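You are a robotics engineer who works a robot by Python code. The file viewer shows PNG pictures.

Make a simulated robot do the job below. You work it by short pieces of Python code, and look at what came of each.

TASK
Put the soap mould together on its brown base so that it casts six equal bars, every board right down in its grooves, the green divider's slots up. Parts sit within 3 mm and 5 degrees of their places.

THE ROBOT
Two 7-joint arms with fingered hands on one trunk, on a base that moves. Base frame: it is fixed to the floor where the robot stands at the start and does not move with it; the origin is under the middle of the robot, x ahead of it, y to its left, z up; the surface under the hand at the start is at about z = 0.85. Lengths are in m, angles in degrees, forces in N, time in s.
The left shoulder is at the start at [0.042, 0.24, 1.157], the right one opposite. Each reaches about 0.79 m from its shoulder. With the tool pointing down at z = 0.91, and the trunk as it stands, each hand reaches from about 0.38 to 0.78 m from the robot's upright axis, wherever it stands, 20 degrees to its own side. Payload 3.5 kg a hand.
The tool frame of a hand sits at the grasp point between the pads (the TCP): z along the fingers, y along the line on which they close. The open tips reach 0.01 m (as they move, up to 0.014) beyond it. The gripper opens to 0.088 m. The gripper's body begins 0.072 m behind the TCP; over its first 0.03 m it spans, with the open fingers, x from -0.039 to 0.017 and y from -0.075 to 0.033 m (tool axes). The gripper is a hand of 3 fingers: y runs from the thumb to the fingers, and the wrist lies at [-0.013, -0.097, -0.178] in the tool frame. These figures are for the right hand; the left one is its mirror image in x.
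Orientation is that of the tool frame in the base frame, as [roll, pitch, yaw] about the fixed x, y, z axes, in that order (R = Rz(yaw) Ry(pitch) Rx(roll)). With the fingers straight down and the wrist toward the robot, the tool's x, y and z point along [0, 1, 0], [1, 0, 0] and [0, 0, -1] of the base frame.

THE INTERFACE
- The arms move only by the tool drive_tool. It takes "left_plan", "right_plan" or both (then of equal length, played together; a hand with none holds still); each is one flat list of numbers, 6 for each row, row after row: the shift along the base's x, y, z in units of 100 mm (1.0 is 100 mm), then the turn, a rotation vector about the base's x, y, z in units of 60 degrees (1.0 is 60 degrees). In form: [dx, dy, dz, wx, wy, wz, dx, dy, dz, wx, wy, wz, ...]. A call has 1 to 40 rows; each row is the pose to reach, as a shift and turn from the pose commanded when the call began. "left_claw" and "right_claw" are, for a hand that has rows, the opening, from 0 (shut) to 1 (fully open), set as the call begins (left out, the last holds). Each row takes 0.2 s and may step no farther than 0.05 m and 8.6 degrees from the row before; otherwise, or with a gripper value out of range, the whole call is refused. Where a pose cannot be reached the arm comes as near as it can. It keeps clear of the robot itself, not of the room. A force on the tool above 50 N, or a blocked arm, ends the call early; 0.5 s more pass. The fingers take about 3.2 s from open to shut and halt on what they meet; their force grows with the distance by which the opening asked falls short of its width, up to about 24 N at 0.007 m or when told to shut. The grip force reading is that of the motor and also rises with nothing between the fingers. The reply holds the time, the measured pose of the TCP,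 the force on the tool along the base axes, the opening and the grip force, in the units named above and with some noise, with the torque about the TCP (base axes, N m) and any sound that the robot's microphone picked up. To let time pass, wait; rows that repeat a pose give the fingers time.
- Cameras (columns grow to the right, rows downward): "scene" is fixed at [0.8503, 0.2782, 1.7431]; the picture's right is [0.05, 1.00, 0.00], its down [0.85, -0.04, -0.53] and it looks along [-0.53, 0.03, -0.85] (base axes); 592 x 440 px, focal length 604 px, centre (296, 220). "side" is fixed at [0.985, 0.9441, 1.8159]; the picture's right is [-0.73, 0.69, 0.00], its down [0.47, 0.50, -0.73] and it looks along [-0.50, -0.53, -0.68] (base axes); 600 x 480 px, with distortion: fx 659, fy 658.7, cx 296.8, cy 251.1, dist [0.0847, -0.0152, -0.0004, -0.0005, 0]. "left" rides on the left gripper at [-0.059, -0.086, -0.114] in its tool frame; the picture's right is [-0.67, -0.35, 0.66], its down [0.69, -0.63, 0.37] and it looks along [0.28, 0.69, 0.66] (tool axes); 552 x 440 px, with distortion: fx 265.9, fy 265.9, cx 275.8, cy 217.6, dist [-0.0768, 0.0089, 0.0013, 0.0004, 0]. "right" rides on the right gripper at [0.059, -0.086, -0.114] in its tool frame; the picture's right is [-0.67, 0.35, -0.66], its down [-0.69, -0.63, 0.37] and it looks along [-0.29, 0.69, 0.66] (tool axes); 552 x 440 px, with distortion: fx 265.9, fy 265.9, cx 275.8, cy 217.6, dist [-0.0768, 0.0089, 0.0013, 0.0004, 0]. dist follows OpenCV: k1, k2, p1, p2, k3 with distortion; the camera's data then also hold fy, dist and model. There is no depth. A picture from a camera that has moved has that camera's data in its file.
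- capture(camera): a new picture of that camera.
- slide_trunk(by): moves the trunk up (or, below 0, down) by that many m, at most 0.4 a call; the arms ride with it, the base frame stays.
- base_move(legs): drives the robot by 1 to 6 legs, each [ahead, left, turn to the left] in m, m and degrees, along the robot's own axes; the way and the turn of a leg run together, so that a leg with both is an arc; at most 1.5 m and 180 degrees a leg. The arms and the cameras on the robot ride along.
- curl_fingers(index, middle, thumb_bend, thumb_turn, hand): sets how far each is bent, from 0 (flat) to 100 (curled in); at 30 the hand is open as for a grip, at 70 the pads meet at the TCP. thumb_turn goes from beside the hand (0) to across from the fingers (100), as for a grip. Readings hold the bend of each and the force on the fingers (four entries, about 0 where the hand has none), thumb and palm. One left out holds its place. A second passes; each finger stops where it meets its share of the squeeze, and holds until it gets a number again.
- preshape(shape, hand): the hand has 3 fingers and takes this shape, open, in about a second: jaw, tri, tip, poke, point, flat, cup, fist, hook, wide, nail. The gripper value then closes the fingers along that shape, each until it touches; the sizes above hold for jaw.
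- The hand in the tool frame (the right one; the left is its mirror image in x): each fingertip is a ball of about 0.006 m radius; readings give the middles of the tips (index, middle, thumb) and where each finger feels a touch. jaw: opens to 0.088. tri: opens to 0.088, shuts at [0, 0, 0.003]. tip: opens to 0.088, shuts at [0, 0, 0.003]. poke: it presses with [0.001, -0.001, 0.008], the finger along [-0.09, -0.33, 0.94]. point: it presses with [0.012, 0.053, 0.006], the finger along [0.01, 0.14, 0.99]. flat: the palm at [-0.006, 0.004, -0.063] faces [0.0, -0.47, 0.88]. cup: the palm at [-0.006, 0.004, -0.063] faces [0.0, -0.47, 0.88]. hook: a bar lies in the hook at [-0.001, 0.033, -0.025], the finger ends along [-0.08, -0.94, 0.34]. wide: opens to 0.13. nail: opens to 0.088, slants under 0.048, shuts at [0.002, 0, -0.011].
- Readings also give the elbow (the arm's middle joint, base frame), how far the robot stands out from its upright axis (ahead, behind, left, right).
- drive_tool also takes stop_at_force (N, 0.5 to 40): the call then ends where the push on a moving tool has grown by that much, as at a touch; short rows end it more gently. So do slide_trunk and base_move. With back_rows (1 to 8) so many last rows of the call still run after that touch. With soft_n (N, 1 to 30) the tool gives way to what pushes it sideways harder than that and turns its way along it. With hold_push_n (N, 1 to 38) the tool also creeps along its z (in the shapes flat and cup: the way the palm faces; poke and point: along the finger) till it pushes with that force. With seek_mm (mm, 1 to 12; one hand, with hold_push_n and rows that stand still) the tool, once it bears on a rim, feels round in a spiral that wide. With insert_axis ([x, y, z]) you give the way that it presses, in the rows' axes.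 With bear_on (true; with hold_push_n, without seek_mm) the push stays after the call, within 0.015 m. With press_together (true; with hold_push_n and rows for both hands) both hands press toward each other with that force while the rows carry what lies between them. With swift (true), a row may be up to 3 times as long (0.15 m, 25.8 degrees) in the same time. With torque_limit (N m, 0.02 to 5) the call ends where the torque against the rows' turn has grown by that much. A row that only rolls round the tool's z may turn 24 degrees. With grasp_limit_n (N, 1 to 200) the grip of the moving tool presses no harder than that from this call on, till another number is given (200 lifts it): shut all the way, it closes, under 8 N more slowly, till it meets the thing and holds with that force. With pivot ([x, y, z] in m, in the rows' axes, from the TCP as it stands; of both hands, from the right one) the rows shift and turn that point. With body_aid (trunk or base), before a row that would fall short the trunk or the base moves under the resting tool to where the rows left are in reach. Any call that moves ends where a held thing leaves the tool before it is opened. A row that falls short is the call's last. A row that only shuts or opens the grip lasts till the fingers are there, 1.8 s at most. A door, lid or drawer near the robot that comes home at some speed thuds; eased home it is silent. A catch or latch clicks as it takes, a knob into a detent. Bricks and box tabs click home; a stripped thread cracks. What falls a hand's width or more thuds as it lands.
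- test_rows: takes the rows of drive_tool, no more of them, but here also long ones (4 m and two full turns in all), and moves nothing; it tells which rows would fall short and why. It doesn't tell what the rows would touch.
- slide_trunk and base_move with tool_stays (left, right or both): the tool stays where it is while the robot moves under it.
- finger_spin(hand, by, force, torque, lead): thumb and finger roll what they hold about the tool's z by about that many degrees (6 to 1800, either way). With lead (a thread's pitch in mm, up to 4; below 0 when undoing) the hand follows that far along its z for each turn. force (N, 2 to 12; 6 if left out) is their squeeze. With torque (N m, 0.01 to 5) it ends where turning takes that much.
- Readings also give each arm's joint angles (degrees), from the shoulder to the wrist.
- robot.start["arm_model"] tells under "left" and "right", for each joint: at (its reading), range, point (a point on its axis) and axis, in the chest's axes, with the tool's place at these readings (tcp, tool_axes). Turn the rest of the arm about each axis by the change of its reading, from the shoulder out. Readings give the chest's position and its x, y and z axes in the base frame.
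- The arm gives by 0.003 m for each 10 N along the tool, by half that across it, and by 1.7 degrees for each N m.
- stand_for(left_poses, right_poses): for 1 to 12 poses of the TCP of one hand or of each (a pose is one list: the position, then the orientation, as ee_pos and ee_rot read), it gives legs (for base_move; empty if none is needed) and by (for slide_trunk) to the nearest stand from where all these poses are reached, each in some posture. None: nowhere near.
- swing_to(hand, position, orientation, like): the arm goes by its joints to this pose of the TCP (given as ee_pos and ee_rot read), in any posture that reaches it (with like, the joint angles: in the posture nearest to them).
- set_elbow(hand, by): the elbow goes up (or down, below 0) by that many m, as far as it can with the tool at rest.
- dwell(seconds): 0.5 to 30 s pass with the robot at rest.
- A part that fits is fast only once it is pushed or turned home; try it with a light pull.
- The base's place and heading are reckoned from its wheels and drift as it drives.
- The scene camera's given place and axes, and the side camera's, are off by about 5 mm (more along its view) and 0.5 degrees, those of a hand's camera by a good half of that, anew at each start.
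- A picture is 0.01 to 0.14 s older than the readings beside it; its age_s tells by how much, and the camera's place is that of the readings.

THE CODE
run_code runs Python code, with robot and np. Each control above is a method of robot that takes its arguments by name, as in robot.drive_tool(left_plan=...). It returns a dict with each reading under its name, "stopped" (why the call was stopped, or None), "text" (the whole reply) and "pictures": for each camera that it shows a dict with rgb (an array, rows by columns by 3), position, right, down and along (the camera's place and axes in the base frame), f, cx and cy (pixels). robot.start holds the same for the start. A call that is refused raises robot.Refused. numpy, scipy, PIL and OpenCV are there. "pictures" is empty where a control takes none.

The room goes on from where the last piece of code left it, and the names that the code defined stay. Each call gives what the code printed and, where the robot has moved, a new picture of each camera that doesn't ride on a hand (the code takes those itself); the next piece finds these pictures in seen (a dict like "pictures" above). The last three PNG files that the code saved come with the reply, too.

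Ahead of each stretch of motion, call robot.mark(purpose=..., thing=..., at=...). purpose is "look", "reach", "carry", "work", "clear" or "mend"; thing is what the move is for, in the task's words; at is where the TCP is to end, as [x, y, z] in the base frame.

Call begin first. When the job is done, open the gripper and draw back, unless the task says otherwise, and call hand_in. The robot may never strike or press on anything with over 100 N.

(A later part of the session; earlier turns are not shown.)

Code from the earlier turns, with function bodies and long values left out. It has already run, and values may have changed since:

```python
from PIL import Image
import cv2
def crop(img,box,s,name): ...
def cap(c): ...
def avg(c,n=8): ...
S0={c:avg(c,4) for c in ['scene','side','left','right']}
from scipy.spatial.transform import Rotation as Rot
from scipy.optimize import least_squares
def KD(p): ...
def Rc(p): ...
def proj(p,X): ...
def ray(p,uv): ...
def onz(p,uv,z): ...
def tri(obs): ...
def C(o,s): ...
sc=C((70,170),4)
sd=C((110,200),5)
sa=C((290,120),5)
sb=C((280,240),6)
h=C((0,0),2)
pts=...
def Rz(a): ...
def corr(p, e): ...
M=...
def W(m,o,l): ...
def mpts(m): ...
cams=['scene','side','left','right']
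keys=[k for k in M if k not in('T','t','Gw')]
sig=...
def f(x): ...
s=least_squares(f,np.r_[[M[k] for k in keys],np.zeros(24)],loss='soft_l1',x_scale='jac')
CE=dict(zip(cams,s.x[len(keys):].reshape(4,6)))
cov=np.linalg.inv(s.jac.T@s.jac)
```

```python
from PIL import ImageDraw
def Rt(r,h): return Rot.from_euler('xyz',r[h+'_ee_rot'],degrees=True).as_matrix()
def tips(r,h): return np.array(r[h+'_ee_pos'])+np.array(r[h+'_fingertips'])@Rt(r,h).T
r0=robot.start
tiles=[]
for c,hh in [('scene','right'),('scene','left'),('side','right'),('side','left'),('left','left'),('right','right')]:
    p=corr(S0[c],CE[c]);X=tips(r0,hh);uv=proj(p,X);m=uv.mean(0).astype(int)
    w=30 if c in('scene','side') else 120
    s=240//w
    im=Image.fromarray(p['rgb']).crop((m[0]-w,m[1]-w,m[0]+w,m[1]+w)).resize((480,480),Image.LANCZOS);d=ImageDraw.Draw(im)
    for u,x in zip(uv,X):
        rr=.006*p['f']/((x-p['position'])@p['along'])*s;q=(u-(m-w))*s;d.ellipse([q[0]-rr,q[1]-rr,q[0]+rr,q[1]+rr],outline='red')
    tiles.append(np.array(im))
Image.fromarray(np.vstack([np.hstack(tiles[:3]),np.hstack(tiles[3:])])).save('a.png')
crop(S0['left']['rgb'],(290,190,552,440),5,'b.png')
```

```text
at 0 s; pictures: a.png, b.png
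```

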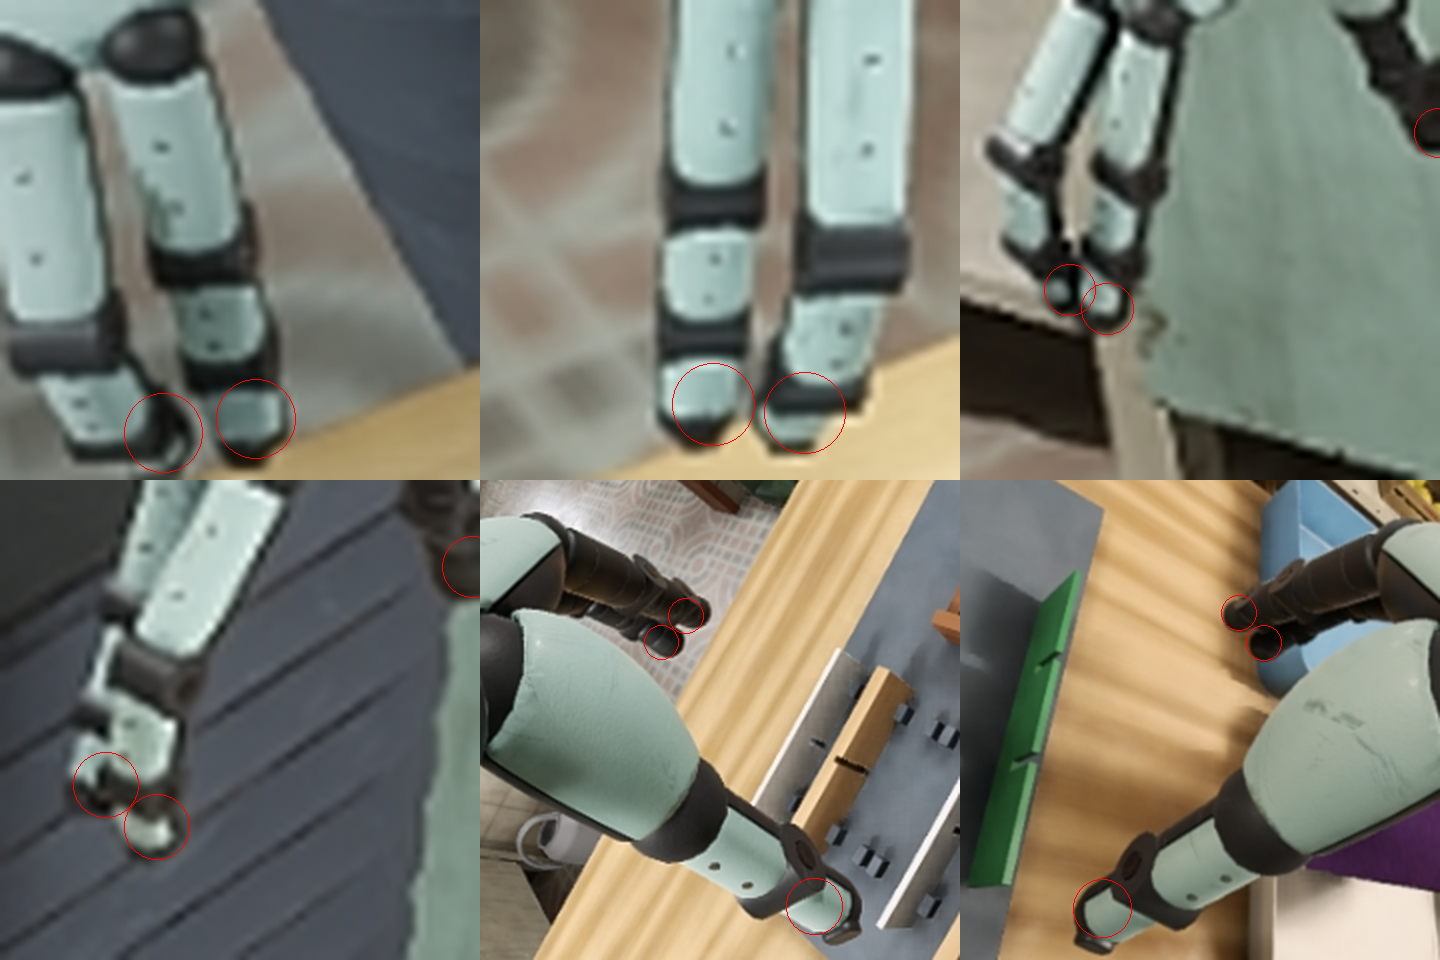

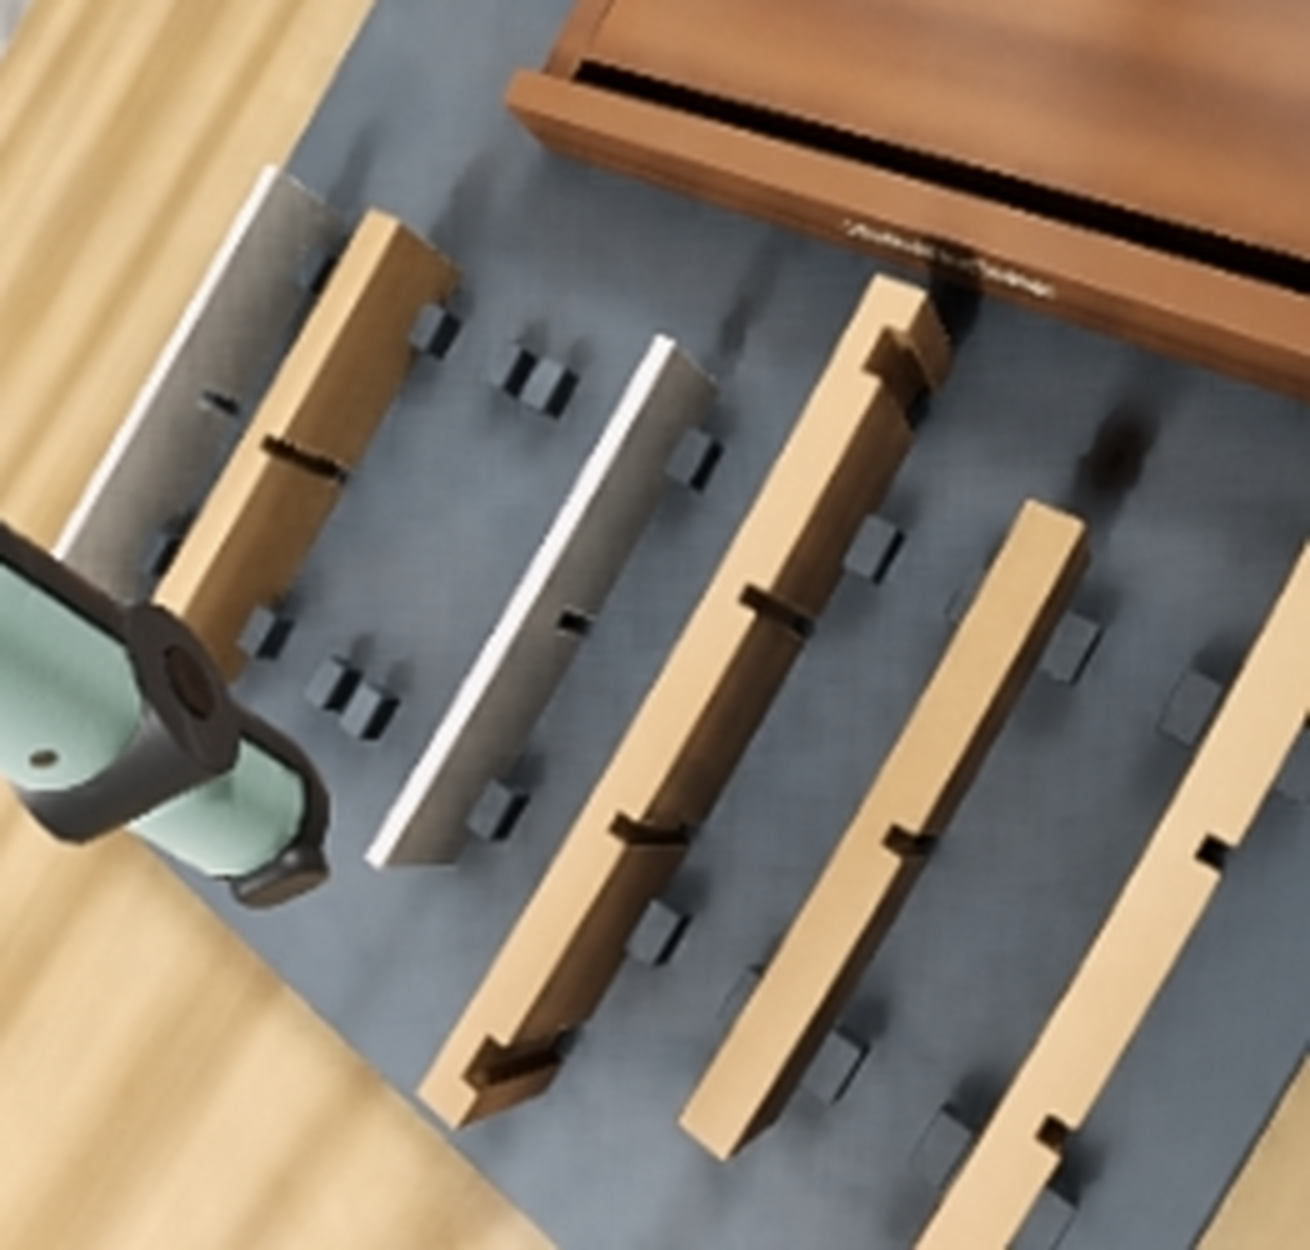

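```python
open('lib.py','w').write('''
import numpy as np,cv2
from scipy.spatial.transform import Rotation as Rot
from scipy.ndimage import map_coordinates,spline_filter
from PIL import Image,ImageDraw
def prism(poly,ax,a,b):
    n=len(poly);P=np.array(poly,float)
    A=np.insert(P,ax,a,1);B=np.insert(P,ax,b,1)
    return [(A[i],A[(i+1)%n]) for i in range(n)]+[(B[i],B[(i+1)%n]) for i in range(n)]+[(A[i],B[i]) for i in range(n)]
def grooved(L,T,H,gs,d):
    poly=[(T/2,L/2),(T/2,-L/2),(-T/2,-L/2)];bx=[[(-T/2+d,-L/2,0),(T/2,L/2,H)]];y0=-L/2
    for y,w in gs:
        poly+=[(-T/2,y-w/2),(-T/2+d,y-w/2),(-T/2+d,y+w/2),(-T/2,y+w/2)];bx.append([(-T/2,y0,0),(T/2,y-w/2,H)]);y0=y+w/2
    poly.append((-T/2,L/2));bx.append([(-T/2,y0,0),(T/2,L/2,H)])
    return prism(poly,2,0,H),bx
def slotted(L,T,H,gs,d,up):
    a,b,c=(0,H,H-d) if up else (H,0,d)
    poly=[(L/2,a),(-L/2,a),(-L/2,b)];bx=[[(-T/2,-L/2,min(a,c)),(T/2,L/2,max(a,c))]];y0=-L/2
    for y,w in gs:
        poly+=[(y-w/2,b),(y-w/2,c),(y+w/2,c),(y+w/2,b)];bx.append([(-T/2,y0,0),(T/2,y-w/2,H)]);y0=y+w/2
    poly.append((L/2,b));bx.append([(-T/2,y0,0),(T/2,L/2,H)])
    return prism(poly,0,-T/2,T/2),bx
def shape(k,m):
    if k=='L': e,b=grooved(m['LL'],m['T'],m['Lh'],[(-m['Ly2'],m['Lw2']),(-m['Ly1'],m['Lw1']),(m['Ly1'],m['Lw1']),(m['Ly2'],m['Lw2'])],m['Gd'])
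    if k=='E': e,b=grooved(m['EL'],m['T'],m['Eh'],[(0,m['Lw1'])],m['Gd'])
    if k=='W': e,b=slotted(m['WL'],m['t'],m['Wh'],[(0,m['Sw'])],m['Wd'],False)
    if k=='D': e,b=slotted(m['DL'],m['t'],m['Dh'],[(-m['Ly1'],m['Sw']),(m['Ly1'],m['Sw'])],m['Dd'],True)
    if k=='B':
        l=m['BL']/2;w=m['BW']/2;wi=m['Ri'];g=m['GL']/2;gi=m['Gi'];F=m['Fh'];H=m['Rh'];S=m['Sh']
        e=[];b=[[(-g,-gi,0),(g,gi,F)],[(-l,-w,0),(l,w,F-.011)]]
        for s in(-1,1):
            e+=[((-l,s*w,H),(l,s*w,H)),((-l,s*wi,H),(l,s*wi,H)),((-l,s*w,0),(l,s*w,0)),((-g,s*gi,F),(g,s*gi,F)),((s*l,-w,0),(s*l,w,0)),((s*l,-wi,S),(s*l,wi,S))]
            for q in(-1,1): e+=[((q*l,s*wi,H),(q*l,s*w,H)),((q*l,s*w,0),(q*l,s*w,H)),((q*l,s*wi,S),(q*l,s*wi,H)),((q*g,s*gi,S),(q*g,s*wi,S))]
            b+=[[(-l,min(s*w,s*wi),0),(l,max(s*w,s*wi),H)],[(min(s*g,s*l),-w,0),(max(s*g,s*l),w,S)]]
    return np.array(e,float),np.array(b,float)
def T4(p,R):
    T=np.eye(4);T[:3,:3]=R;T[:3,3]=p;return T
def ap(T,X): return X@T[:3,:3].T+T[:3,3]
def dT(e): return T4(e[:3],Rot.from_rotvec(np.radians(e[3:6])).as_matrix())
def hidden(o,X,objs,m,eps=.0002):
    hid=np.zeros(len(X),bool)
    for n,T in objs.items():
        Ti=np.linalg.inv(T);ol=ap(Ti,o);d=ap(Ti,X)-ol;d[abs(d)<1e-12]=1e-12
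        for lo,hi in shape(n[0],m)[1]:
            t1=(lo+eps-ol)/d;t2=(hi-eps-ol)/d
            tn=np.minimum(t1,t2).max(1);tf=np.maximum(t1,t2).min(1)
            hid|=(tn<tf)&(tn<1)&(tf>0)
    return hid
''')
exec(open('lib.py').read())
def samples(p,objs,m,use=None,step=4.,minsep=2.2):
    out=[]
    for n,T in objs.items():
        e,_=shape(n[0],m);A=ap(T,e[:,0]);B=ap(T,e[:,1])
        for i in range(len(e)):
            ts=np.linspace(0,1,60);X=A[i]+np.outer(ts,B[i]-A[i]);c=(X-p['position'])@Rc(p)
            ok=(c[:,2]>.02)&(np.hypot(c[:,0],c[:,1])<1.7*c[:,2])
            if ok.sum()<2: continue
            ts=ts[ok];uv=proj(p,X[ok]);sl=np.r_[0,np.cumsum(np.linalg.norm(np.diff(uv,axis=0),axis=1))]
            if sl[-1]<2.5: continue
            k=max(1,int((sl[-1]-3)/step));ss=sl[-1]/2+(np.arange(k)-(k-1)/2)*step
            for t in np.interp(ss,sl,ts): out.append((n,i,t,A[i]+t*(B[i]-A[i]),(B[i]-A[i])/np.linalg.norm(B[i]-A[i]),min(1.5,max(.3,sl[-1]/2-1.3))))
    N=np.array([o[0] for o in out]);I=np.array([o[1] for o in out]);t=np.array([o[2] for o in out]);X=np.array([o[3] for o in out]);D=np.array([o[4] for o in out]);hw=np.array([o[5] for o in out])
    uv=proj(p,X);tg=proj(p,X+D*1e-4)-uv;tg/=np.linalg.norm(tg,axis=1)[:,None];nr=np.c_[-tg[:,1],tg[:,0]]
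    H,Wd=p['rgb'].shape[:2]
    ok=(uv[:,0]>4)&(uv[:,0]<Wd-4)&(uv[:,1]>4)&(uv[:,1]<H-4)&~hidden(p['position'],X,objs,m)
    if p.get('mask') is not None:
        ok&=~p['mask'][uv[:,1].astype(int).clip(0,H-1),uv[:,0].astype(int).clip(0,Wd-1)]
    S=dict(N=N,I=I,t=t,uv=uv,tg=tg,nr=nr,hw=hw);S={k:v[ok] for k,v in S.items()}
    if minsep>0 and len(S['t']):
        d=S['uv'][None]-S['uv'][:,None];dn=abs((d*S['nr'][:,None]).sum(2));dt_=abs((d*S['tg'][:,None]).sum(2));par=abs(S['tg']@S['tg'].T)>.9
        oth=(S['N'][None]!=S['N'][:,None])|(S['I'][None]!=S['I'][:,None])
        ok=~((dn<minsep)&(dt_<step*.6)&par&oth).any(1)
        if use is not None: ok&=np.isin(S['N'],use)
        S={k:v[ok] for k,v in S.items()}
    return S
def measure(p,S,rng=2.,thr=7):
    if '_sp' not in p: p['_sp']=[spline_filter(p['rgb'][...,c].astype(float),3) for c in range(3)]
    o=np.arange(-rng-.75,rng+.76,.125);a=np.array([-1,-.5,0,.5,1])
    Q=S['uv'][:,None,None]+S['nr'][:,None,None]*o[None,:,None,None]+(S['tg']*S['hw'][:,None])[:,None,None]*a[None,None,:,None]-.5
    pr=np.stack([map_coordinates(p['_sp'][c],[Q[...,1],Q[...,0]],order=3,prefilter=False,mode='nearest').mean(2) for c in range(3)],-1)
    g=np.linalg.norm(pr[:,8:]-pr[:,:-8],axis=2)/np.sqrt(3);oo=o[4:-4]
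    pk=np.zeros_like(g,bool);pk[:,1:-1]=(g[:,1:-1]>=g[:,2:])&(g[:,1:-1]>g[:,:-2])
    sc_=g*pk*np.exp(-.5*(oo/(rng*.7))**2);j=sc_.argmax(1).clip(1,len(oo)-2);ii=np.arange(len(j))
    gm=g[ii,j];ok=(gm>thr)&pk[ii,j]&(gm>.45*g.max(1))
    den=g[ii,j-1]-2*gm+g[ii,j+1];off=oo[j]+.125*np.clip(.5*(g[ii,j-1]-g[ii,j+1])/np.where(den==0,-1,den),-.5,.5)
    S=dict(S);S['m']=S['uv']+S['nr']*off[:,None];S['w']=np.clip(gm/30,.2,1)
    S={k:v[ok] for k,v in S.items()}
    key=np.array([f'{n}_{i}' for n,i in zip(S['N'],S['I'])])
    if len(key):
        u,inv,cnt=np.unique(key,return_inverse=True,return_counts=True);S['w']=S['w']/np.sqrt(1+cnt[inv]/6.)
    return S
def overlay(p,objs,m,box,s,name,S=None):
    im=Image.fromarray(p['rgb']).crop(box);im=im.resize((im.width*s,im.height*s),Image.BICUBIC);d=ImageDraw.Draw(im)
    V=samples(p,objs,m,step=1.5,minsep=0)
    for u in (V['uv']-box[:2])*s: d.rectangle([u[0]-.5,u[1]-.5,u[0]+.5,u[1]+.5],fill=(0,255,255))
    if S is not None:
        for u in (S['m']-box[:2])*s: d.rectangle([u[0]-1,u[1]-1,u[0]+1,u[1]+1],fill=(255,0,0))
    if name: im.save(name)
    return im
m0={k:float(M[k]) for k in['BL','BW','Rh','Fh','GL','Gi','LL','Lh','T','EL','Eh','WL','Wh','t','DL','Dh']}
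m0.update(Ri=M['BW']/2-M['Rt'],Sh=M['Fh'],Ly1=.0325,Lw1=.0065,Ly2=.101,Lw2=.0135,Gd=.005,Sw=.0065,Wd=.028,Dd=.028)
O0={o:T4([M[o+'x'],M[o+'y'],M['z0']],Rz(M[o+'a'])) for o in['B','L1','L2','E1','E2','W1','W2','D']}
overlay(corr(S0['left'],CE['left']),O0,m0,(290,190,552,440),5,'a.png')
overlay(corr(S0['scene'],CE['scene']),O0,m0,(160,120,530,390),4,'b.png')
overlay(corr(S0['side'],CE['side']),O0,m0,(120,200,490,450),4,'c.png')
```

```text
at 0 s; pictures: a.png, b.png, c.png
```

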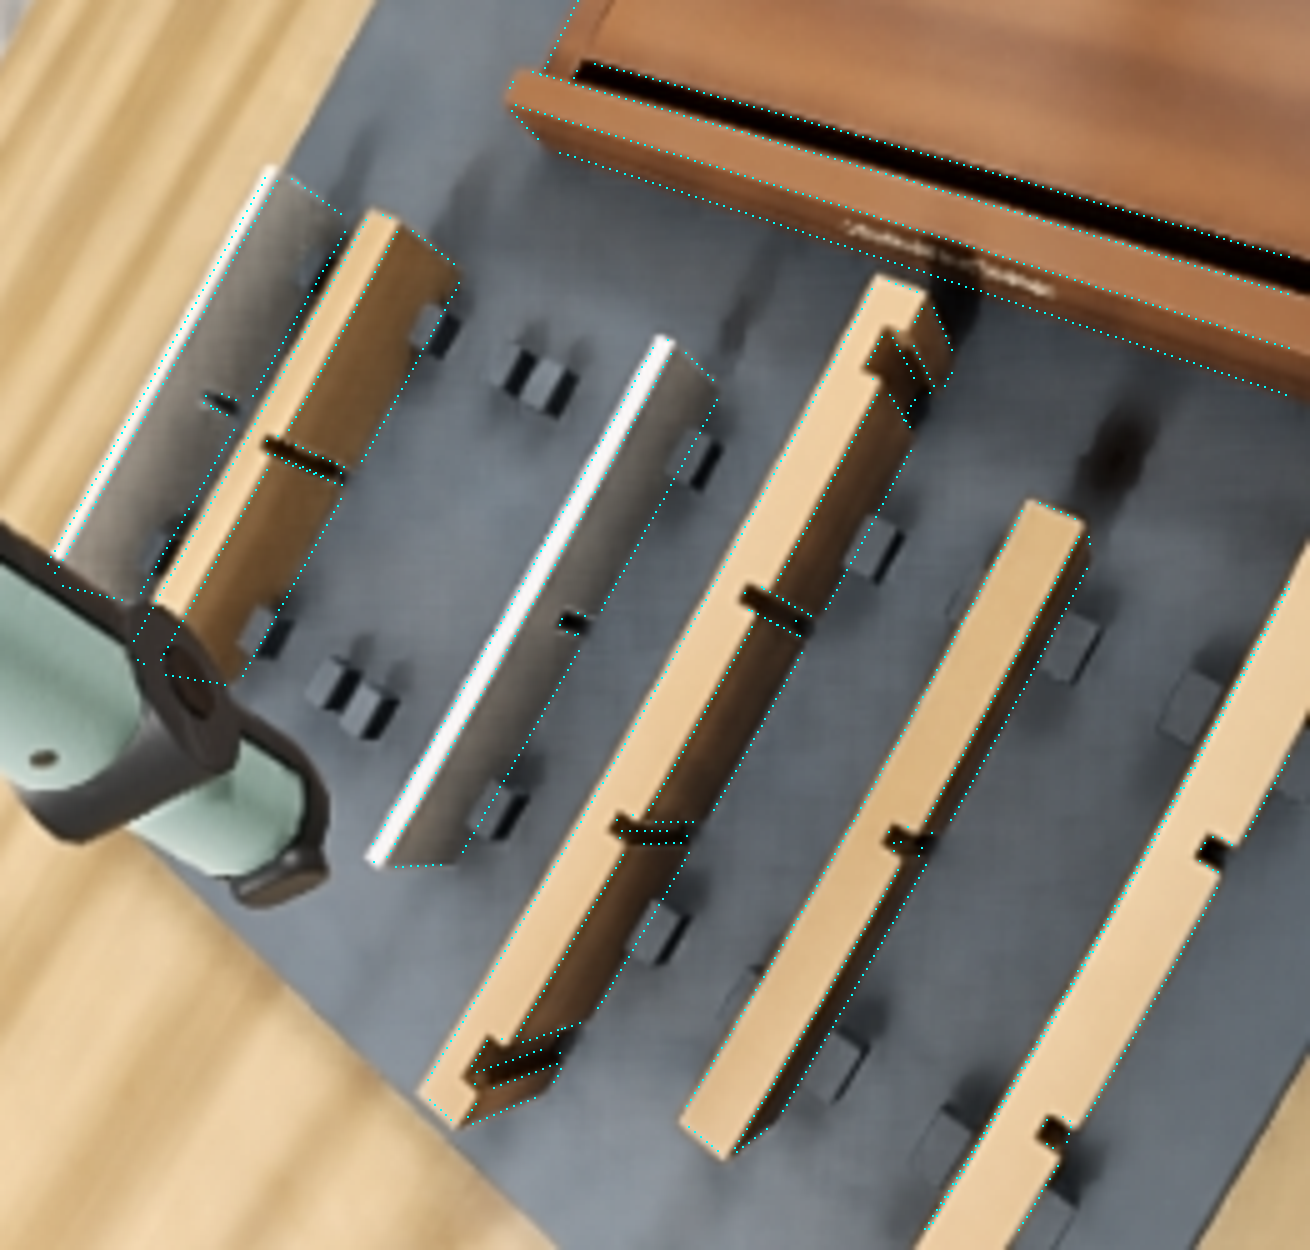

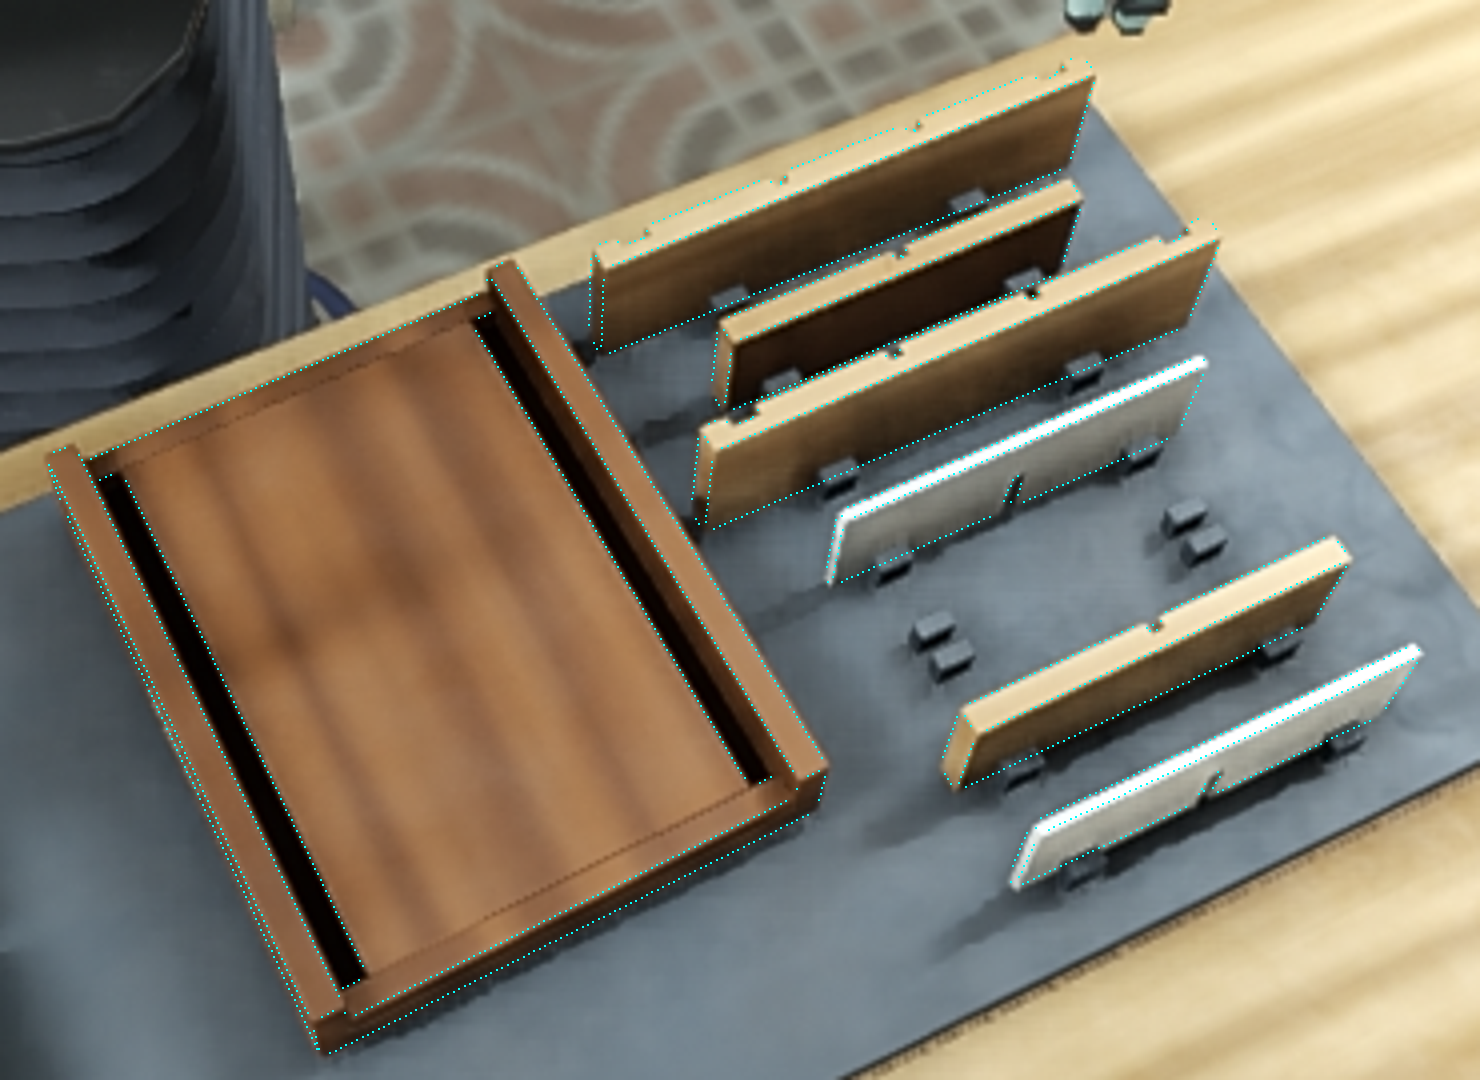

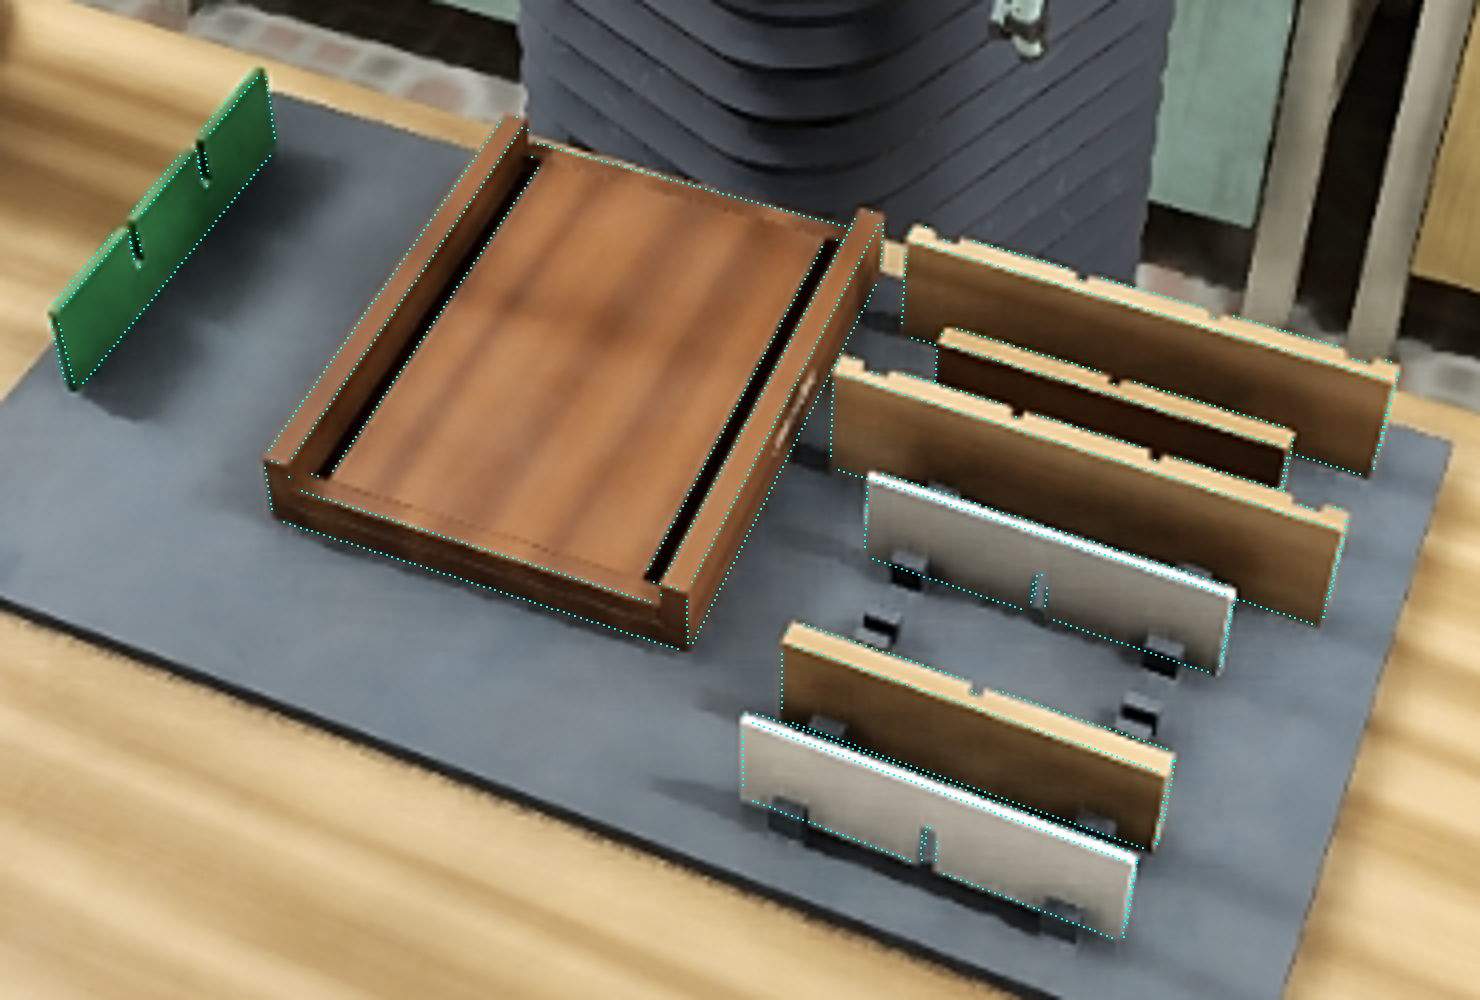

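```python
V={};PR={}
for k,v in m0.items(): V[k]=float(v);PR[k]=(float(v),.003)
V['z0']=float(M['z0']);PR['z0']=(.858,.015)
for c in cams:
    for i in range(6): V[f'{c}.{i}']=CE[c][i];PR[f'{c}.{i}']=(0,sig[c][i])
    V[c+'.b']=0;PR[c+'.b']=(0,.2)
PO={}
def newpose(key,T,kind,sg=(.01,3)):
    # kind: mat (x,y,yaw on the mat) or free
    PO[key]=(T.copy(),kind)
    for i in ([0,1,5] if kind=='mat' else range(6)): V[f'{key}.{i}']=0.;PR[f'{key}.{i}']=(0,(sg[0] if i<3 else sg[1]) if len(sg)==2 else sg[i])
def pose(key,v=None):
    v=v or V;T,kind=PO[key];T=T@dT(np.array([v.get(f'{key}.{i}',0.) for i in range(6)]))
    if kind=='mat': T[2,3]=v['z0']
    return T
for o,T in O0.items(): newpose(o,T,'mat')
VW={}
def polymask(shape_,polys):
    mk=np.zeros(shape_[:2],np.uint8)
    for q in polys: cv2.fillPoly(mk,[np.array(q,np.int32)],1)
    return mk>0
def addview(name,c,p,objs,mask=None,use=None,sg=(.0003,.06)):
    p=dict(p);p['_sp']=[spline_filter(p['rgb'][...,k].astype(float),3) for k in range(3)]
    if mask is not None: p['mask']=mask if isinstance(mask,np.ndarray) else polymask(p['rgb'].shape,mask)
    VW[name]=dict(c=c,p=p,objs=dict(objs),use=use)
    if c in('left','right'):
        for i in range(6): V[f'{name}.{i}']=0.;PR[f'{name}.{i}']=(0,sg[0] if i<3 else sg[1])
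def vcam(name,v=None):
    v=v or V;w=VW[name];return corr(w['p'],np.array([v[f"{w['c']}.{i}"]+v.get(f'{name}.{i}',0) for i in range(6)]))
def vobjs(name,v=None): return {n:pose(k,v) for n,k in VW[name]['objs'].items()}
def remeasure(name,rng):
    w=VW[name];p=vcam(name);S=samples(p,vobjs(name),V,use=w['use']);S=measure(p,S,rng)
    g=p['rgb'].astype(float).mean(2);a=S['m']+S['nr']-.5;b=S['m']-S['nr']-.5
    A=map_coordinates(g,[a[:,1],a[:,0]],order=1);B=map_coordinates(g,[b[:,1],b[:,0]],order=1)
    S['dk']=(B-A)/(A+B+10);w['S']=S
def vres(name,v):
    w=VW[name];S=w['S'];X=np.zeros((len(S['t']),3))
    if len(X)==0: return np.zeros(0)
    for n,k in w['objs'].items():
        j=S['N']==n
        if j.any():
            e=shp(n[0],v)[S['I'][j]];X[j]=ap(pose(k,v),e[:,0]+S['t'][j,None]*(e[:,1]-e[:,0]))
    return ((proj(vcam(name,v),X)-S['m'])*S['nr']).sum(1)+v[w['c']+'.b']*S['dk']
DIM=list(m0);_sc={}
def shp(k,v):
    key=(k,)+tuple(v[d] for d in DIM)
    if key not in _sc:
        if len(_sc)>2000:_sc.clear()
        _sc[key]=shape(k,v)[0]
    return _sc[key]
EXTRA=[]
def solve(views,free,rngs=(2,1.5,1.2),quiet=False):
    global COV
    free=list(free);idx={k:i for i,k in enumerate(free)}
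    for rng in rngs:
        for n in views: remeasure(n,rng)
        for it in range(3):
            H=np.zeros((len(free),)*2);g=np.zeros(len(free))
            for k,i in idx.items(): H[i,i]+=1/PR[k][1]**2;g[i]+=(V[k]-PR[k][0])/PR[k][1]**2
            for n in views:
                w=VW[n];r=vres(n,V)
                if len(r)==0: continue
                own={w['c'],n}|set(w['objs'].values());ks=[k for k in free if '.' not in k or k.rsplit('.',1)[0] in own]
                if it==0:
                    J=np.zeros((len(r),len(ks)))
                    for j,k in enumerate(ks):
                        v=dict(V);v[k]+=1e-5;J[:,j]=(vres(n,v)-r)/1e-5
                    w['J']=J
                J=w['J'];ww=(w['S']['w']/.2)**2/(1+(r/.35)**2)**1.5;ii=[idx[k] for k in ks]
                H[np.ix_(ii,ii)]+=J.T@(J*ww[:,None]);g[ii]+=J.T@(ww*r)
            for fn in EXTRA:
                r=np.atleast_1d(fn(V));J=np.zeros((len(r),len(free)))
                for j,k in enumerate(free):
                    v=dict(V);v[k]+=1e-5;J[:,j]=(np.atleast_1d(fn(v))-r)/1e-5
                H+=J.T@J;g+=J.T@r
            d=-np.linalg.solve(H,g)
            for k,i in idx.items(): V[k]+=d[i]
    COV=dict(zip(free,np.sqrt(np.diag(np.linalg.inv(H)))))
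    if not quiet: print({n:(len(VW[n]['S']['t']),round(float(np.median(abs(vres(n,V)))),2)) for n in views if len(VW[n]['S']['t'])})
def show(name,box,s,fn,meas=True): return overlay(vcam(name),vobjs(name),V,box,s,fn,VW[name].get('S') if meas else None)
def pp(T): return f"{(T[:3,3]*1000).round(1)} {Rot.from_matrix(T[:3,:3]).as_euler('xyz',degrees=True).round(2)}"
def report():
    print({k:f'{V[k]*1000:.1f}~{COV.get(k,0)*1000:.1f}' for k in DIM+['z0']})
    for c in cams: print(c,np.array([V[f'{c}.{i}']*(1000 if i<3 else 1) for i in range(6)]).round(2),round(V[c+'.b'],2),np.array([COV.get(f'{c}.{i}',0)*(1000 if i<3 else 1) for i in range(6)]).round(2))
CUR={o:o for o in O0}
mL=[[(0,195),(130,160),(200,148),(288,195),(275,235),(295,285),(345,320),(363,350),(355,378),(290,362),(170,300),(100,385),(85,440),(0,440)]]
mR=[[(552-x,y) for x,y in mL[0]]]
addview('sc0','scene',S0['scene'],CUR);addview('sd0','side',S0['side'],CUR);addview('l0','left',S0['left'],CUR,mL);addview('r0','right',S0['right'],CUR,mR)
import time;t0=time.time()
solve(list(VW),list(V));report();print(time.time()-t0)
for o in CUR: print(o,pp(pose(o)))
show('r0',(0,60,260,400),4,'a.png');show('l0',(290,10,552,440),3,'b.png')
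print(np.array([np.r_[cap('left')['position'],cap('left')['along']] for i in range(3)]))
```

```text
{'sc0': (862, 0.07), 'sd0': (589, 0.07), 'l0': (772, 0.09), 'r0': (354, 0.1)}
{'BL': '260.2~1.0', 'BW': '211.3~0.8', 'Rh': '42.8~0.3', 'Fh': '26.9~0.3', 'GL': '238.9~0.9', 'Gi': '79.0~0.3', 'LL': '236.6~0.9', 'Lh': '67.1~0.3', 'T': '11.7~0.1', 'EL': '167.5~0.7', 'Eh': '55.2~0.3', 'WL': '167.8~0.7', 'Wh': '55.1~0.3', 't': '4.8~0.1', 'DL': '197.5~0.8', 'Dh': '55.2~0.4', 'Ri': '92.5~0.4', 'Sh': '27.2~0.3', 'Ly1': '32.4~0.1', 'Lw1': '6.2~0.1', 'Ly2': '100.6~0.4', 'Lw2': '13.1~0.2', 'Gd': '5.0~0.1', 'Sw': '6.3~0.2', 'Wd': '28.6~0.4', 'Dd': '28.8~0.3', 'z0': '864.7~2.7'}
scene [-1.87 -4.39  1.28 -0.19  0.06  0.07] 0.46 [2.18 2.33 3.18 0.06 0.1  0.13]
side [-1.15 -4.81  0.96  0.04 -0.32  0.34] 0.12 [2.77 2.47 4.3  0.06 0.12 0.11]
left [-2.55  2.37  4.83 -0.01 -0.24 -0.24] 0.21 [2.   1.84 2.26 0.12 0.09 0.12]
right [ 0.98  2.21  7.12 -0.07 -0.05 -0.02] 0.29 [2.   2.01 2.39 0.15 0.16 0.14]
1.8315706253051758
B [421.5 250.9 864.7] [ 0.    0.   24.47]
L1 [233.3 437.1 864.7] [ 0.    0.   22.81]
L2 [321.4 474.1 864.7] [ 0.   0.  22.8]
E1 [277.3 455.7 864.7] [ 0.    0.   22.82]
E2 [453.5 529.8 864.7] [ 0.    0.   22.83]
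W1 [365.5 492.6 864.7] [ 0.    0.   22.81]
W2 [497.5 548.6 864.7] [ 0.    0.   22.83]
D [515.   34.1 864.7] [  0.     0.   113.77]
[[ 0.2501  0.4071  1.3137  0.6944  0.2839 -0.6612]
 [ 0.2501  0.4071  1.3137  0.6944  0.2839 -0.6612]
 [ 0.2501  0.4071  1.3137  0.6944  0.2839 -0.6612]]
at 0 s; pictures: a.png, b.png
```

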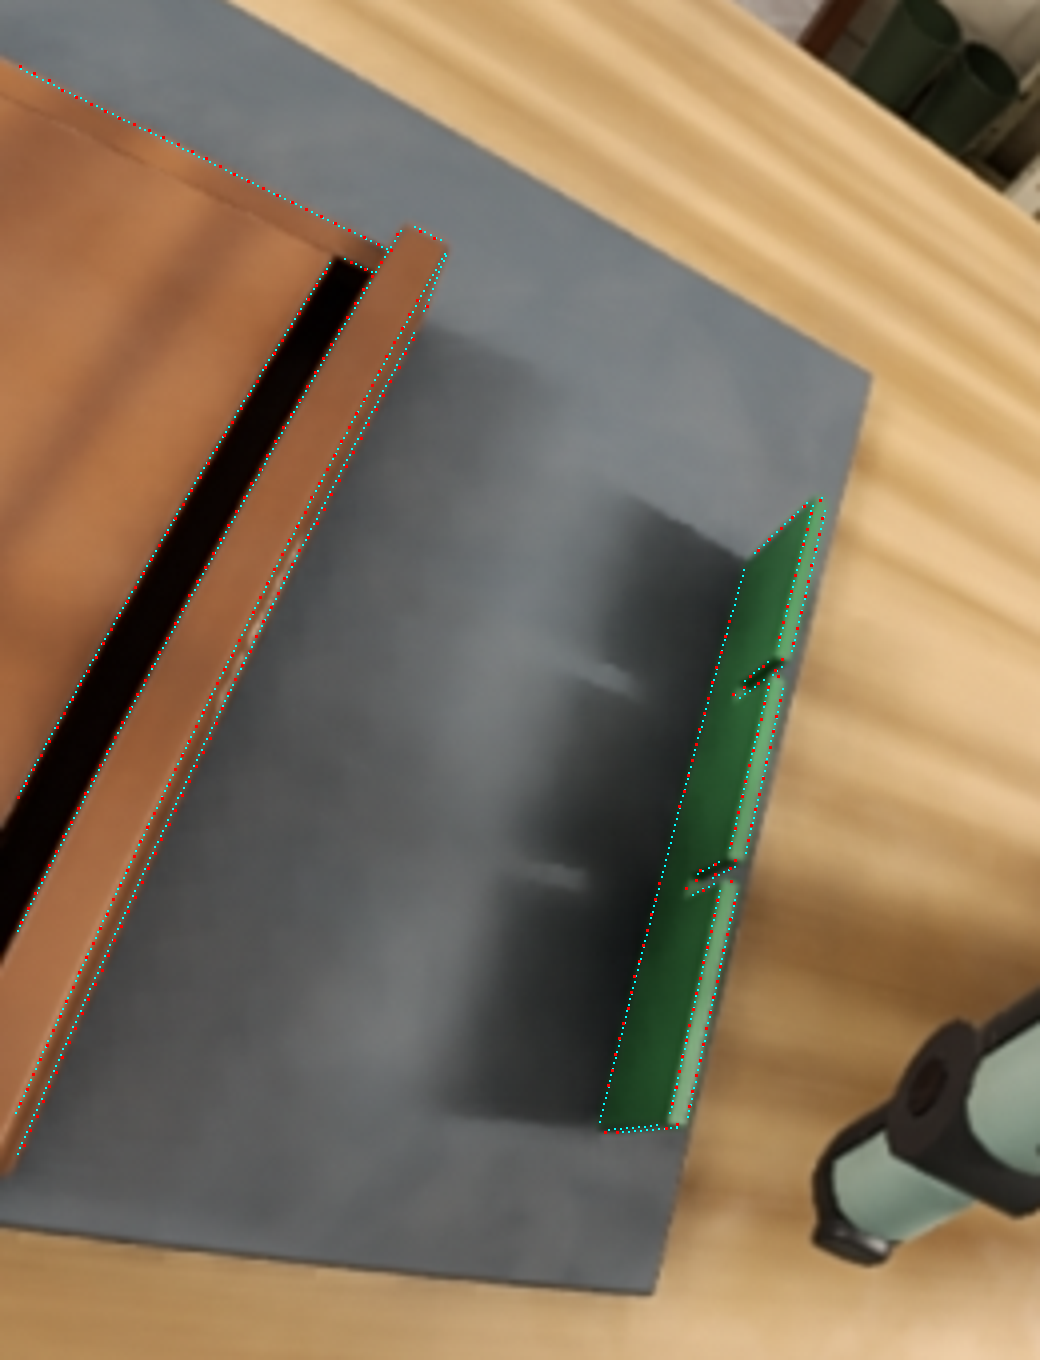

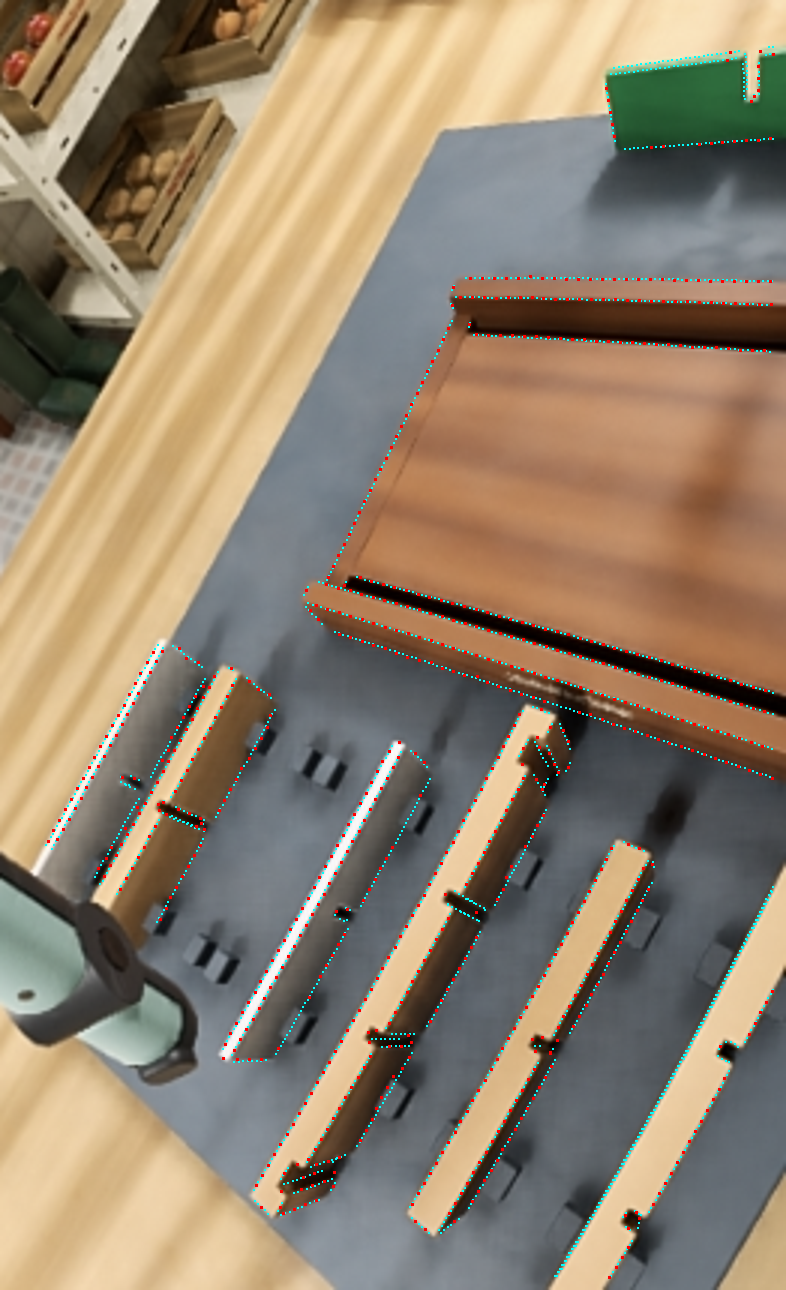

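```python
Rd=np.array([[0,1,0],[1,0,0],[0,0,-1.]]).T
def Rh(hd): return Rz(hd)@Rd
def TT(p,hd): return T4(np.array(p,float),Rh(hd))
CMD={hh:T4(np.array(r0[hh+'_ee_pos']),Rh(0)) for hh in('left','right')}
def rows_of(hh,Ts):
    T0=CMD[hh];out=[];prev=np.zeros(3)
    for T in Ts:
        w=Rot.from_matrix(T[:3,:3]@T0[:3,:3].T).as_rotvec();n=np.linalg.norm(w)
        if n>1e-6:
            w2=w*(n-2*np.pi)/n
            if np.linalg.norm(w2-prev)<np.linalg.norm(w-prev): w=w2
        prev=w;out+=list((T[:3,3]-T0[:3,3])*10)+list(np.degrees(w)/60)
    return [float(x) for x in out]
def test(hh,Ts): return robot.test_rows(**{hh+'_plan':rows_of(hh,Ts)})['text']
def Bp(x,y,z): p=ap(pose(CUR['B']),np.array([x,y,0.]));p[2]=z;return p
def Op(o,z): p=pose(CUR[o])[:3,3].copy();p[2]=z;return p
def seq(o,h0,x,y,h1):
    a=Op(o,1.03);b=Bp(x,y,1.03)
    return [TT((a+CMD['left'][:3,3])/2,h0/2),TT(a,h0),TT(Op(o,.905),h0),TT(a,h0),TT((a+b)/2,(h0+h1)/2),TT(b,h1),TT(Bp(x,y,.93),h1)]
for a in [('L1',22.8,0,-.086,-65.5),('L1',22.8,0,.086,114.5),('L2',22.8,0,-.086,-65.5),('L2',22.8,0,.086,114.5),('L2',-157.2,0,.086,-65.5),('L1',-157.2,0,.086,-65.5),('E1',22.8,.1,0,24.5),('E2',22.8,.1,0,24.5),('E1',-157.2,-.1,0,24.5),('E1',22.8,-.1,0,-155.5),('E2',22.8,-.1,0,-155.5),('E1',22.8,-.1,0,204.5),('W1',22.8,-.03,0.02,24.5),('W2',22.8,.03,0.02,24.5)]:
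    print(a,test('left',seq(*a)))
print(test('right',[TT(Op('D',1.),60),TT(Op('D',1.),113.8),TT(Op('D',.905),113.8),TT(Op('D',1.02),113.8),TT(Bp(0,0,1.02),114.5),TT(Bp(0,0,.93),114.5)]))
print(test('right',[TT(Op('D',1.),-66.2),TT(Op('D',.905),-66.2),TT(Op('D',1.02),-66.2),TT(Bp(0,0,1.02),-65.5),TT(Bp(0,0,.93),-65.5)]))
```

```text
('L1', 22.8, 0, -0.086, -65.5) left hand would fall short: row 2, 3, 4, 5, 7 (row 2: joint 4 at its end (1 is at the shoulder); short by 0.045 m and 5.0 degrees; another posture of the arm reaches the last pose; with body_aid the robot looks for a place from which the rows are in reach)
left fingertips at the last pose, as now bent (base frame): [[0.471, 0.125, 0.93], [0.484, 0.129, 0.929], [0.434, 0.217, 0.931]]
('L1', 22.8, 0, 0.086, 114.5) left hand would fall short: row 2, 3, 4, 5, 6, 7 (row 2: joint 4 at its end (1 is at the shoulder); short by 0.045 m and 5.0 degrees; another posture of the arm reaches the last pose; with body_aid the robot looks for a place from which the rows are in reach)
left fingertips at the last pose, as now bent (base frame): [[0.368, 0.374, 0.93], [0.355, 0.37, 0.929], [0.404, 0.282, 0.931]]
('L2', 22.8, 0, -0.086, -65.5) every row is in reach
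left fingertips at the last pose, as now bent (base frame): [[0.471, 0.125, 0.93], [0.484, 0.129, 0.929], [0.434, 0.217, 0.931]]
('L2', 22.8, 0, 0.086, 114.5) left hand would fall short: row 6, 7 (row 6: joint 2, 7 at its end (1 is at the shoulder); short by 0.041 m and 23.0 degrees; another posture of the arm reaches the last pose; with body_aid the robot looks for a place from which the rows are in reach)
left fingertips at the last pose, as now bent (base frame): [[0.368, 0.374, 0.93], [0.355, 0.37, 0.929], [0.404, 0.282, 0.931]]
('L2', -157.2, 0, 0.086, -65.5) left hand would fall short: row 1, 2, 3, 4, 5, 6 (row 1: joint 5 at its end (1 is at the shoulder); short by 0.021 m and 20.0 degrees; another posture of the arm reaches the last pose; with body_aid the robot looks for a place from which the rows are in reach)
left fingertips at the last pose, as now bent (base frame): [[0.399, 0.281, 0.93], [0.412, 0.286, 0.929], [0.363, 0.373, 0.931]]
('L1', -157.2, 0, 0.086, -65.5) left hand would fall short: row 1, 2, 3, 4, 5, 6 (row 1: joint 5 at its end (1 is at the shoulder); short by 0.028 m and 22.0 degrees; another posture of the arm reaches the last pose; with body_aid the robot looks for a place from which the rows are in reach)
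left fingertips at the last pose, as now bent (base frame): [[0.399, 0.281, 0.93], [0.412, 0.286, 0.929], [0.363, 0.373, 0.931]]
('E1', 22.8, 0.1, 0, 24.5) every row is in reach
left fingertips at the last pose, as now bent (base frame): [[0.557, 0.307, 0.93], [0.552, 0.32, 0.929], [0.465, 0.27, 0.931]]
('E2', 22.8, 0.1, 0, 24.5) every row is in reach
left fingertips at the last pose, as now bent (base frame): [[0.557, 0.307, 0.93], [0.552, 0.32, 0.929], [0.465, 0.27, 0.931]]
('E1', -157.2, -0.1, 0, 24.5) left hand would fall short: row 1, 2, 3, 4, 5, 6, 7 (row 1: joint 5 at its end (1 is at the shoulder); short by 0.024 m and 21.0 degrees; the last pose is in reach with the trunk moved by 0.1 m; with body_aid the robot looks for a place from which the rows are in reach)
left fingertips at the last pose, as now bent (base frame): [[0.375, 0.224, 0.93], [0.37, 0.237, 0.929], [0.283, 0.187, 0.931]]
('E1', 22.8, -0.1, 0, -155.5) left hand would fall short: row 6 (row 6: joint 5 at its end (1 is at the shoulder); short by 0.044 m and 31.0 degrees; another posture of the arm reaches the last pose; with body_aid the robot looks for a place from which the rows are in reach)
left fingertips at the last pose, as now bent (base frame): [[0.281, 0.192, 0.93], [0.286, 0.179, 0.929], [0.374, 0.229, 0.931]]
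('E2', 22.8, -0.1, 0, -155.5) left hand would fall short: row 6 (row 6: joint 5 at its end (1 is at the shoulder); short by 0.075 m and 39.0 degrees; another posture of the arm reaches the last pose; with body_aid the robot looks for a place from which the rows are in reach)
left fingertips at the last pose, as now bent (base frame): [[0.281, 0.192, 0.93], [0.286, 0.179, 0.929], [0.374, 0.229, 0.931]]
('E1', 22.8, -0.1, 0, 204.5) left hand would fall short: row 5, 6, 7 (row 5: joint 1, 4 at its end (1 is at the shoulder); short by 0.119 m and 86.0 degrees; another posture of the arm reaches the last pose; with body_aid the robot looks for a place from which the rows are in reach)
left fingertips at the last pose, as now bent (base frame): [[0.281, 0.192, 0.93], [0.286, 0.179, 0.929], [0.374, 0.229, 0.931]]
('W1', 22.8, -0.03, 0.02, 24.5) every row is in reach
left fingertips at the last pose, as now bent (base frame): [[0.43, 0.271, 0.93], [0.425, 0.284, 0.929], [0.338, 0.235, 0.931]]
('W2', 22.8, 0.03, 0.02, 24.5) every row is in reach
left fingertips at the last pose, as now bent (base frame): [[0.485, 0.296, 0.93], [0.48, 0.309, 0.929], [0.393, 0.259, 0.931]]
right hand would fall short: row 2, 3, 4, 5, 6 (row 2: joint 7 at its end (1 is at the shoulder); short by 0.003 m and 55.0 degrees; another posture of the arm reaches the last pose; with body_aid the robot looks for a place from which the rows are in reach)
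right fingertips at the last pose, as now bent (base frame): [[0.396, 0.292, 0.93], [0.408, 0.299, 0.929], [0.442, 0.204, 0.931]]
right hand would fall short: row 4, 5 (row 4: the arm would meet the robot's body; short by 0.188 m and 0.0 degrees; no clear posture reaches the last pose from here; it does with the base 0.0 m ahead and 0.2 to the left; with body_aid the robot looks for a place from which the rows are in reach)
right fingertips at the last pose, as now bent (base frame): [[0.446, 0.207, 0.93], [0.433, 0.201, 0.929], [0.4, 0.295, 0.931]]
at 0 s; pictures: scene, side
```

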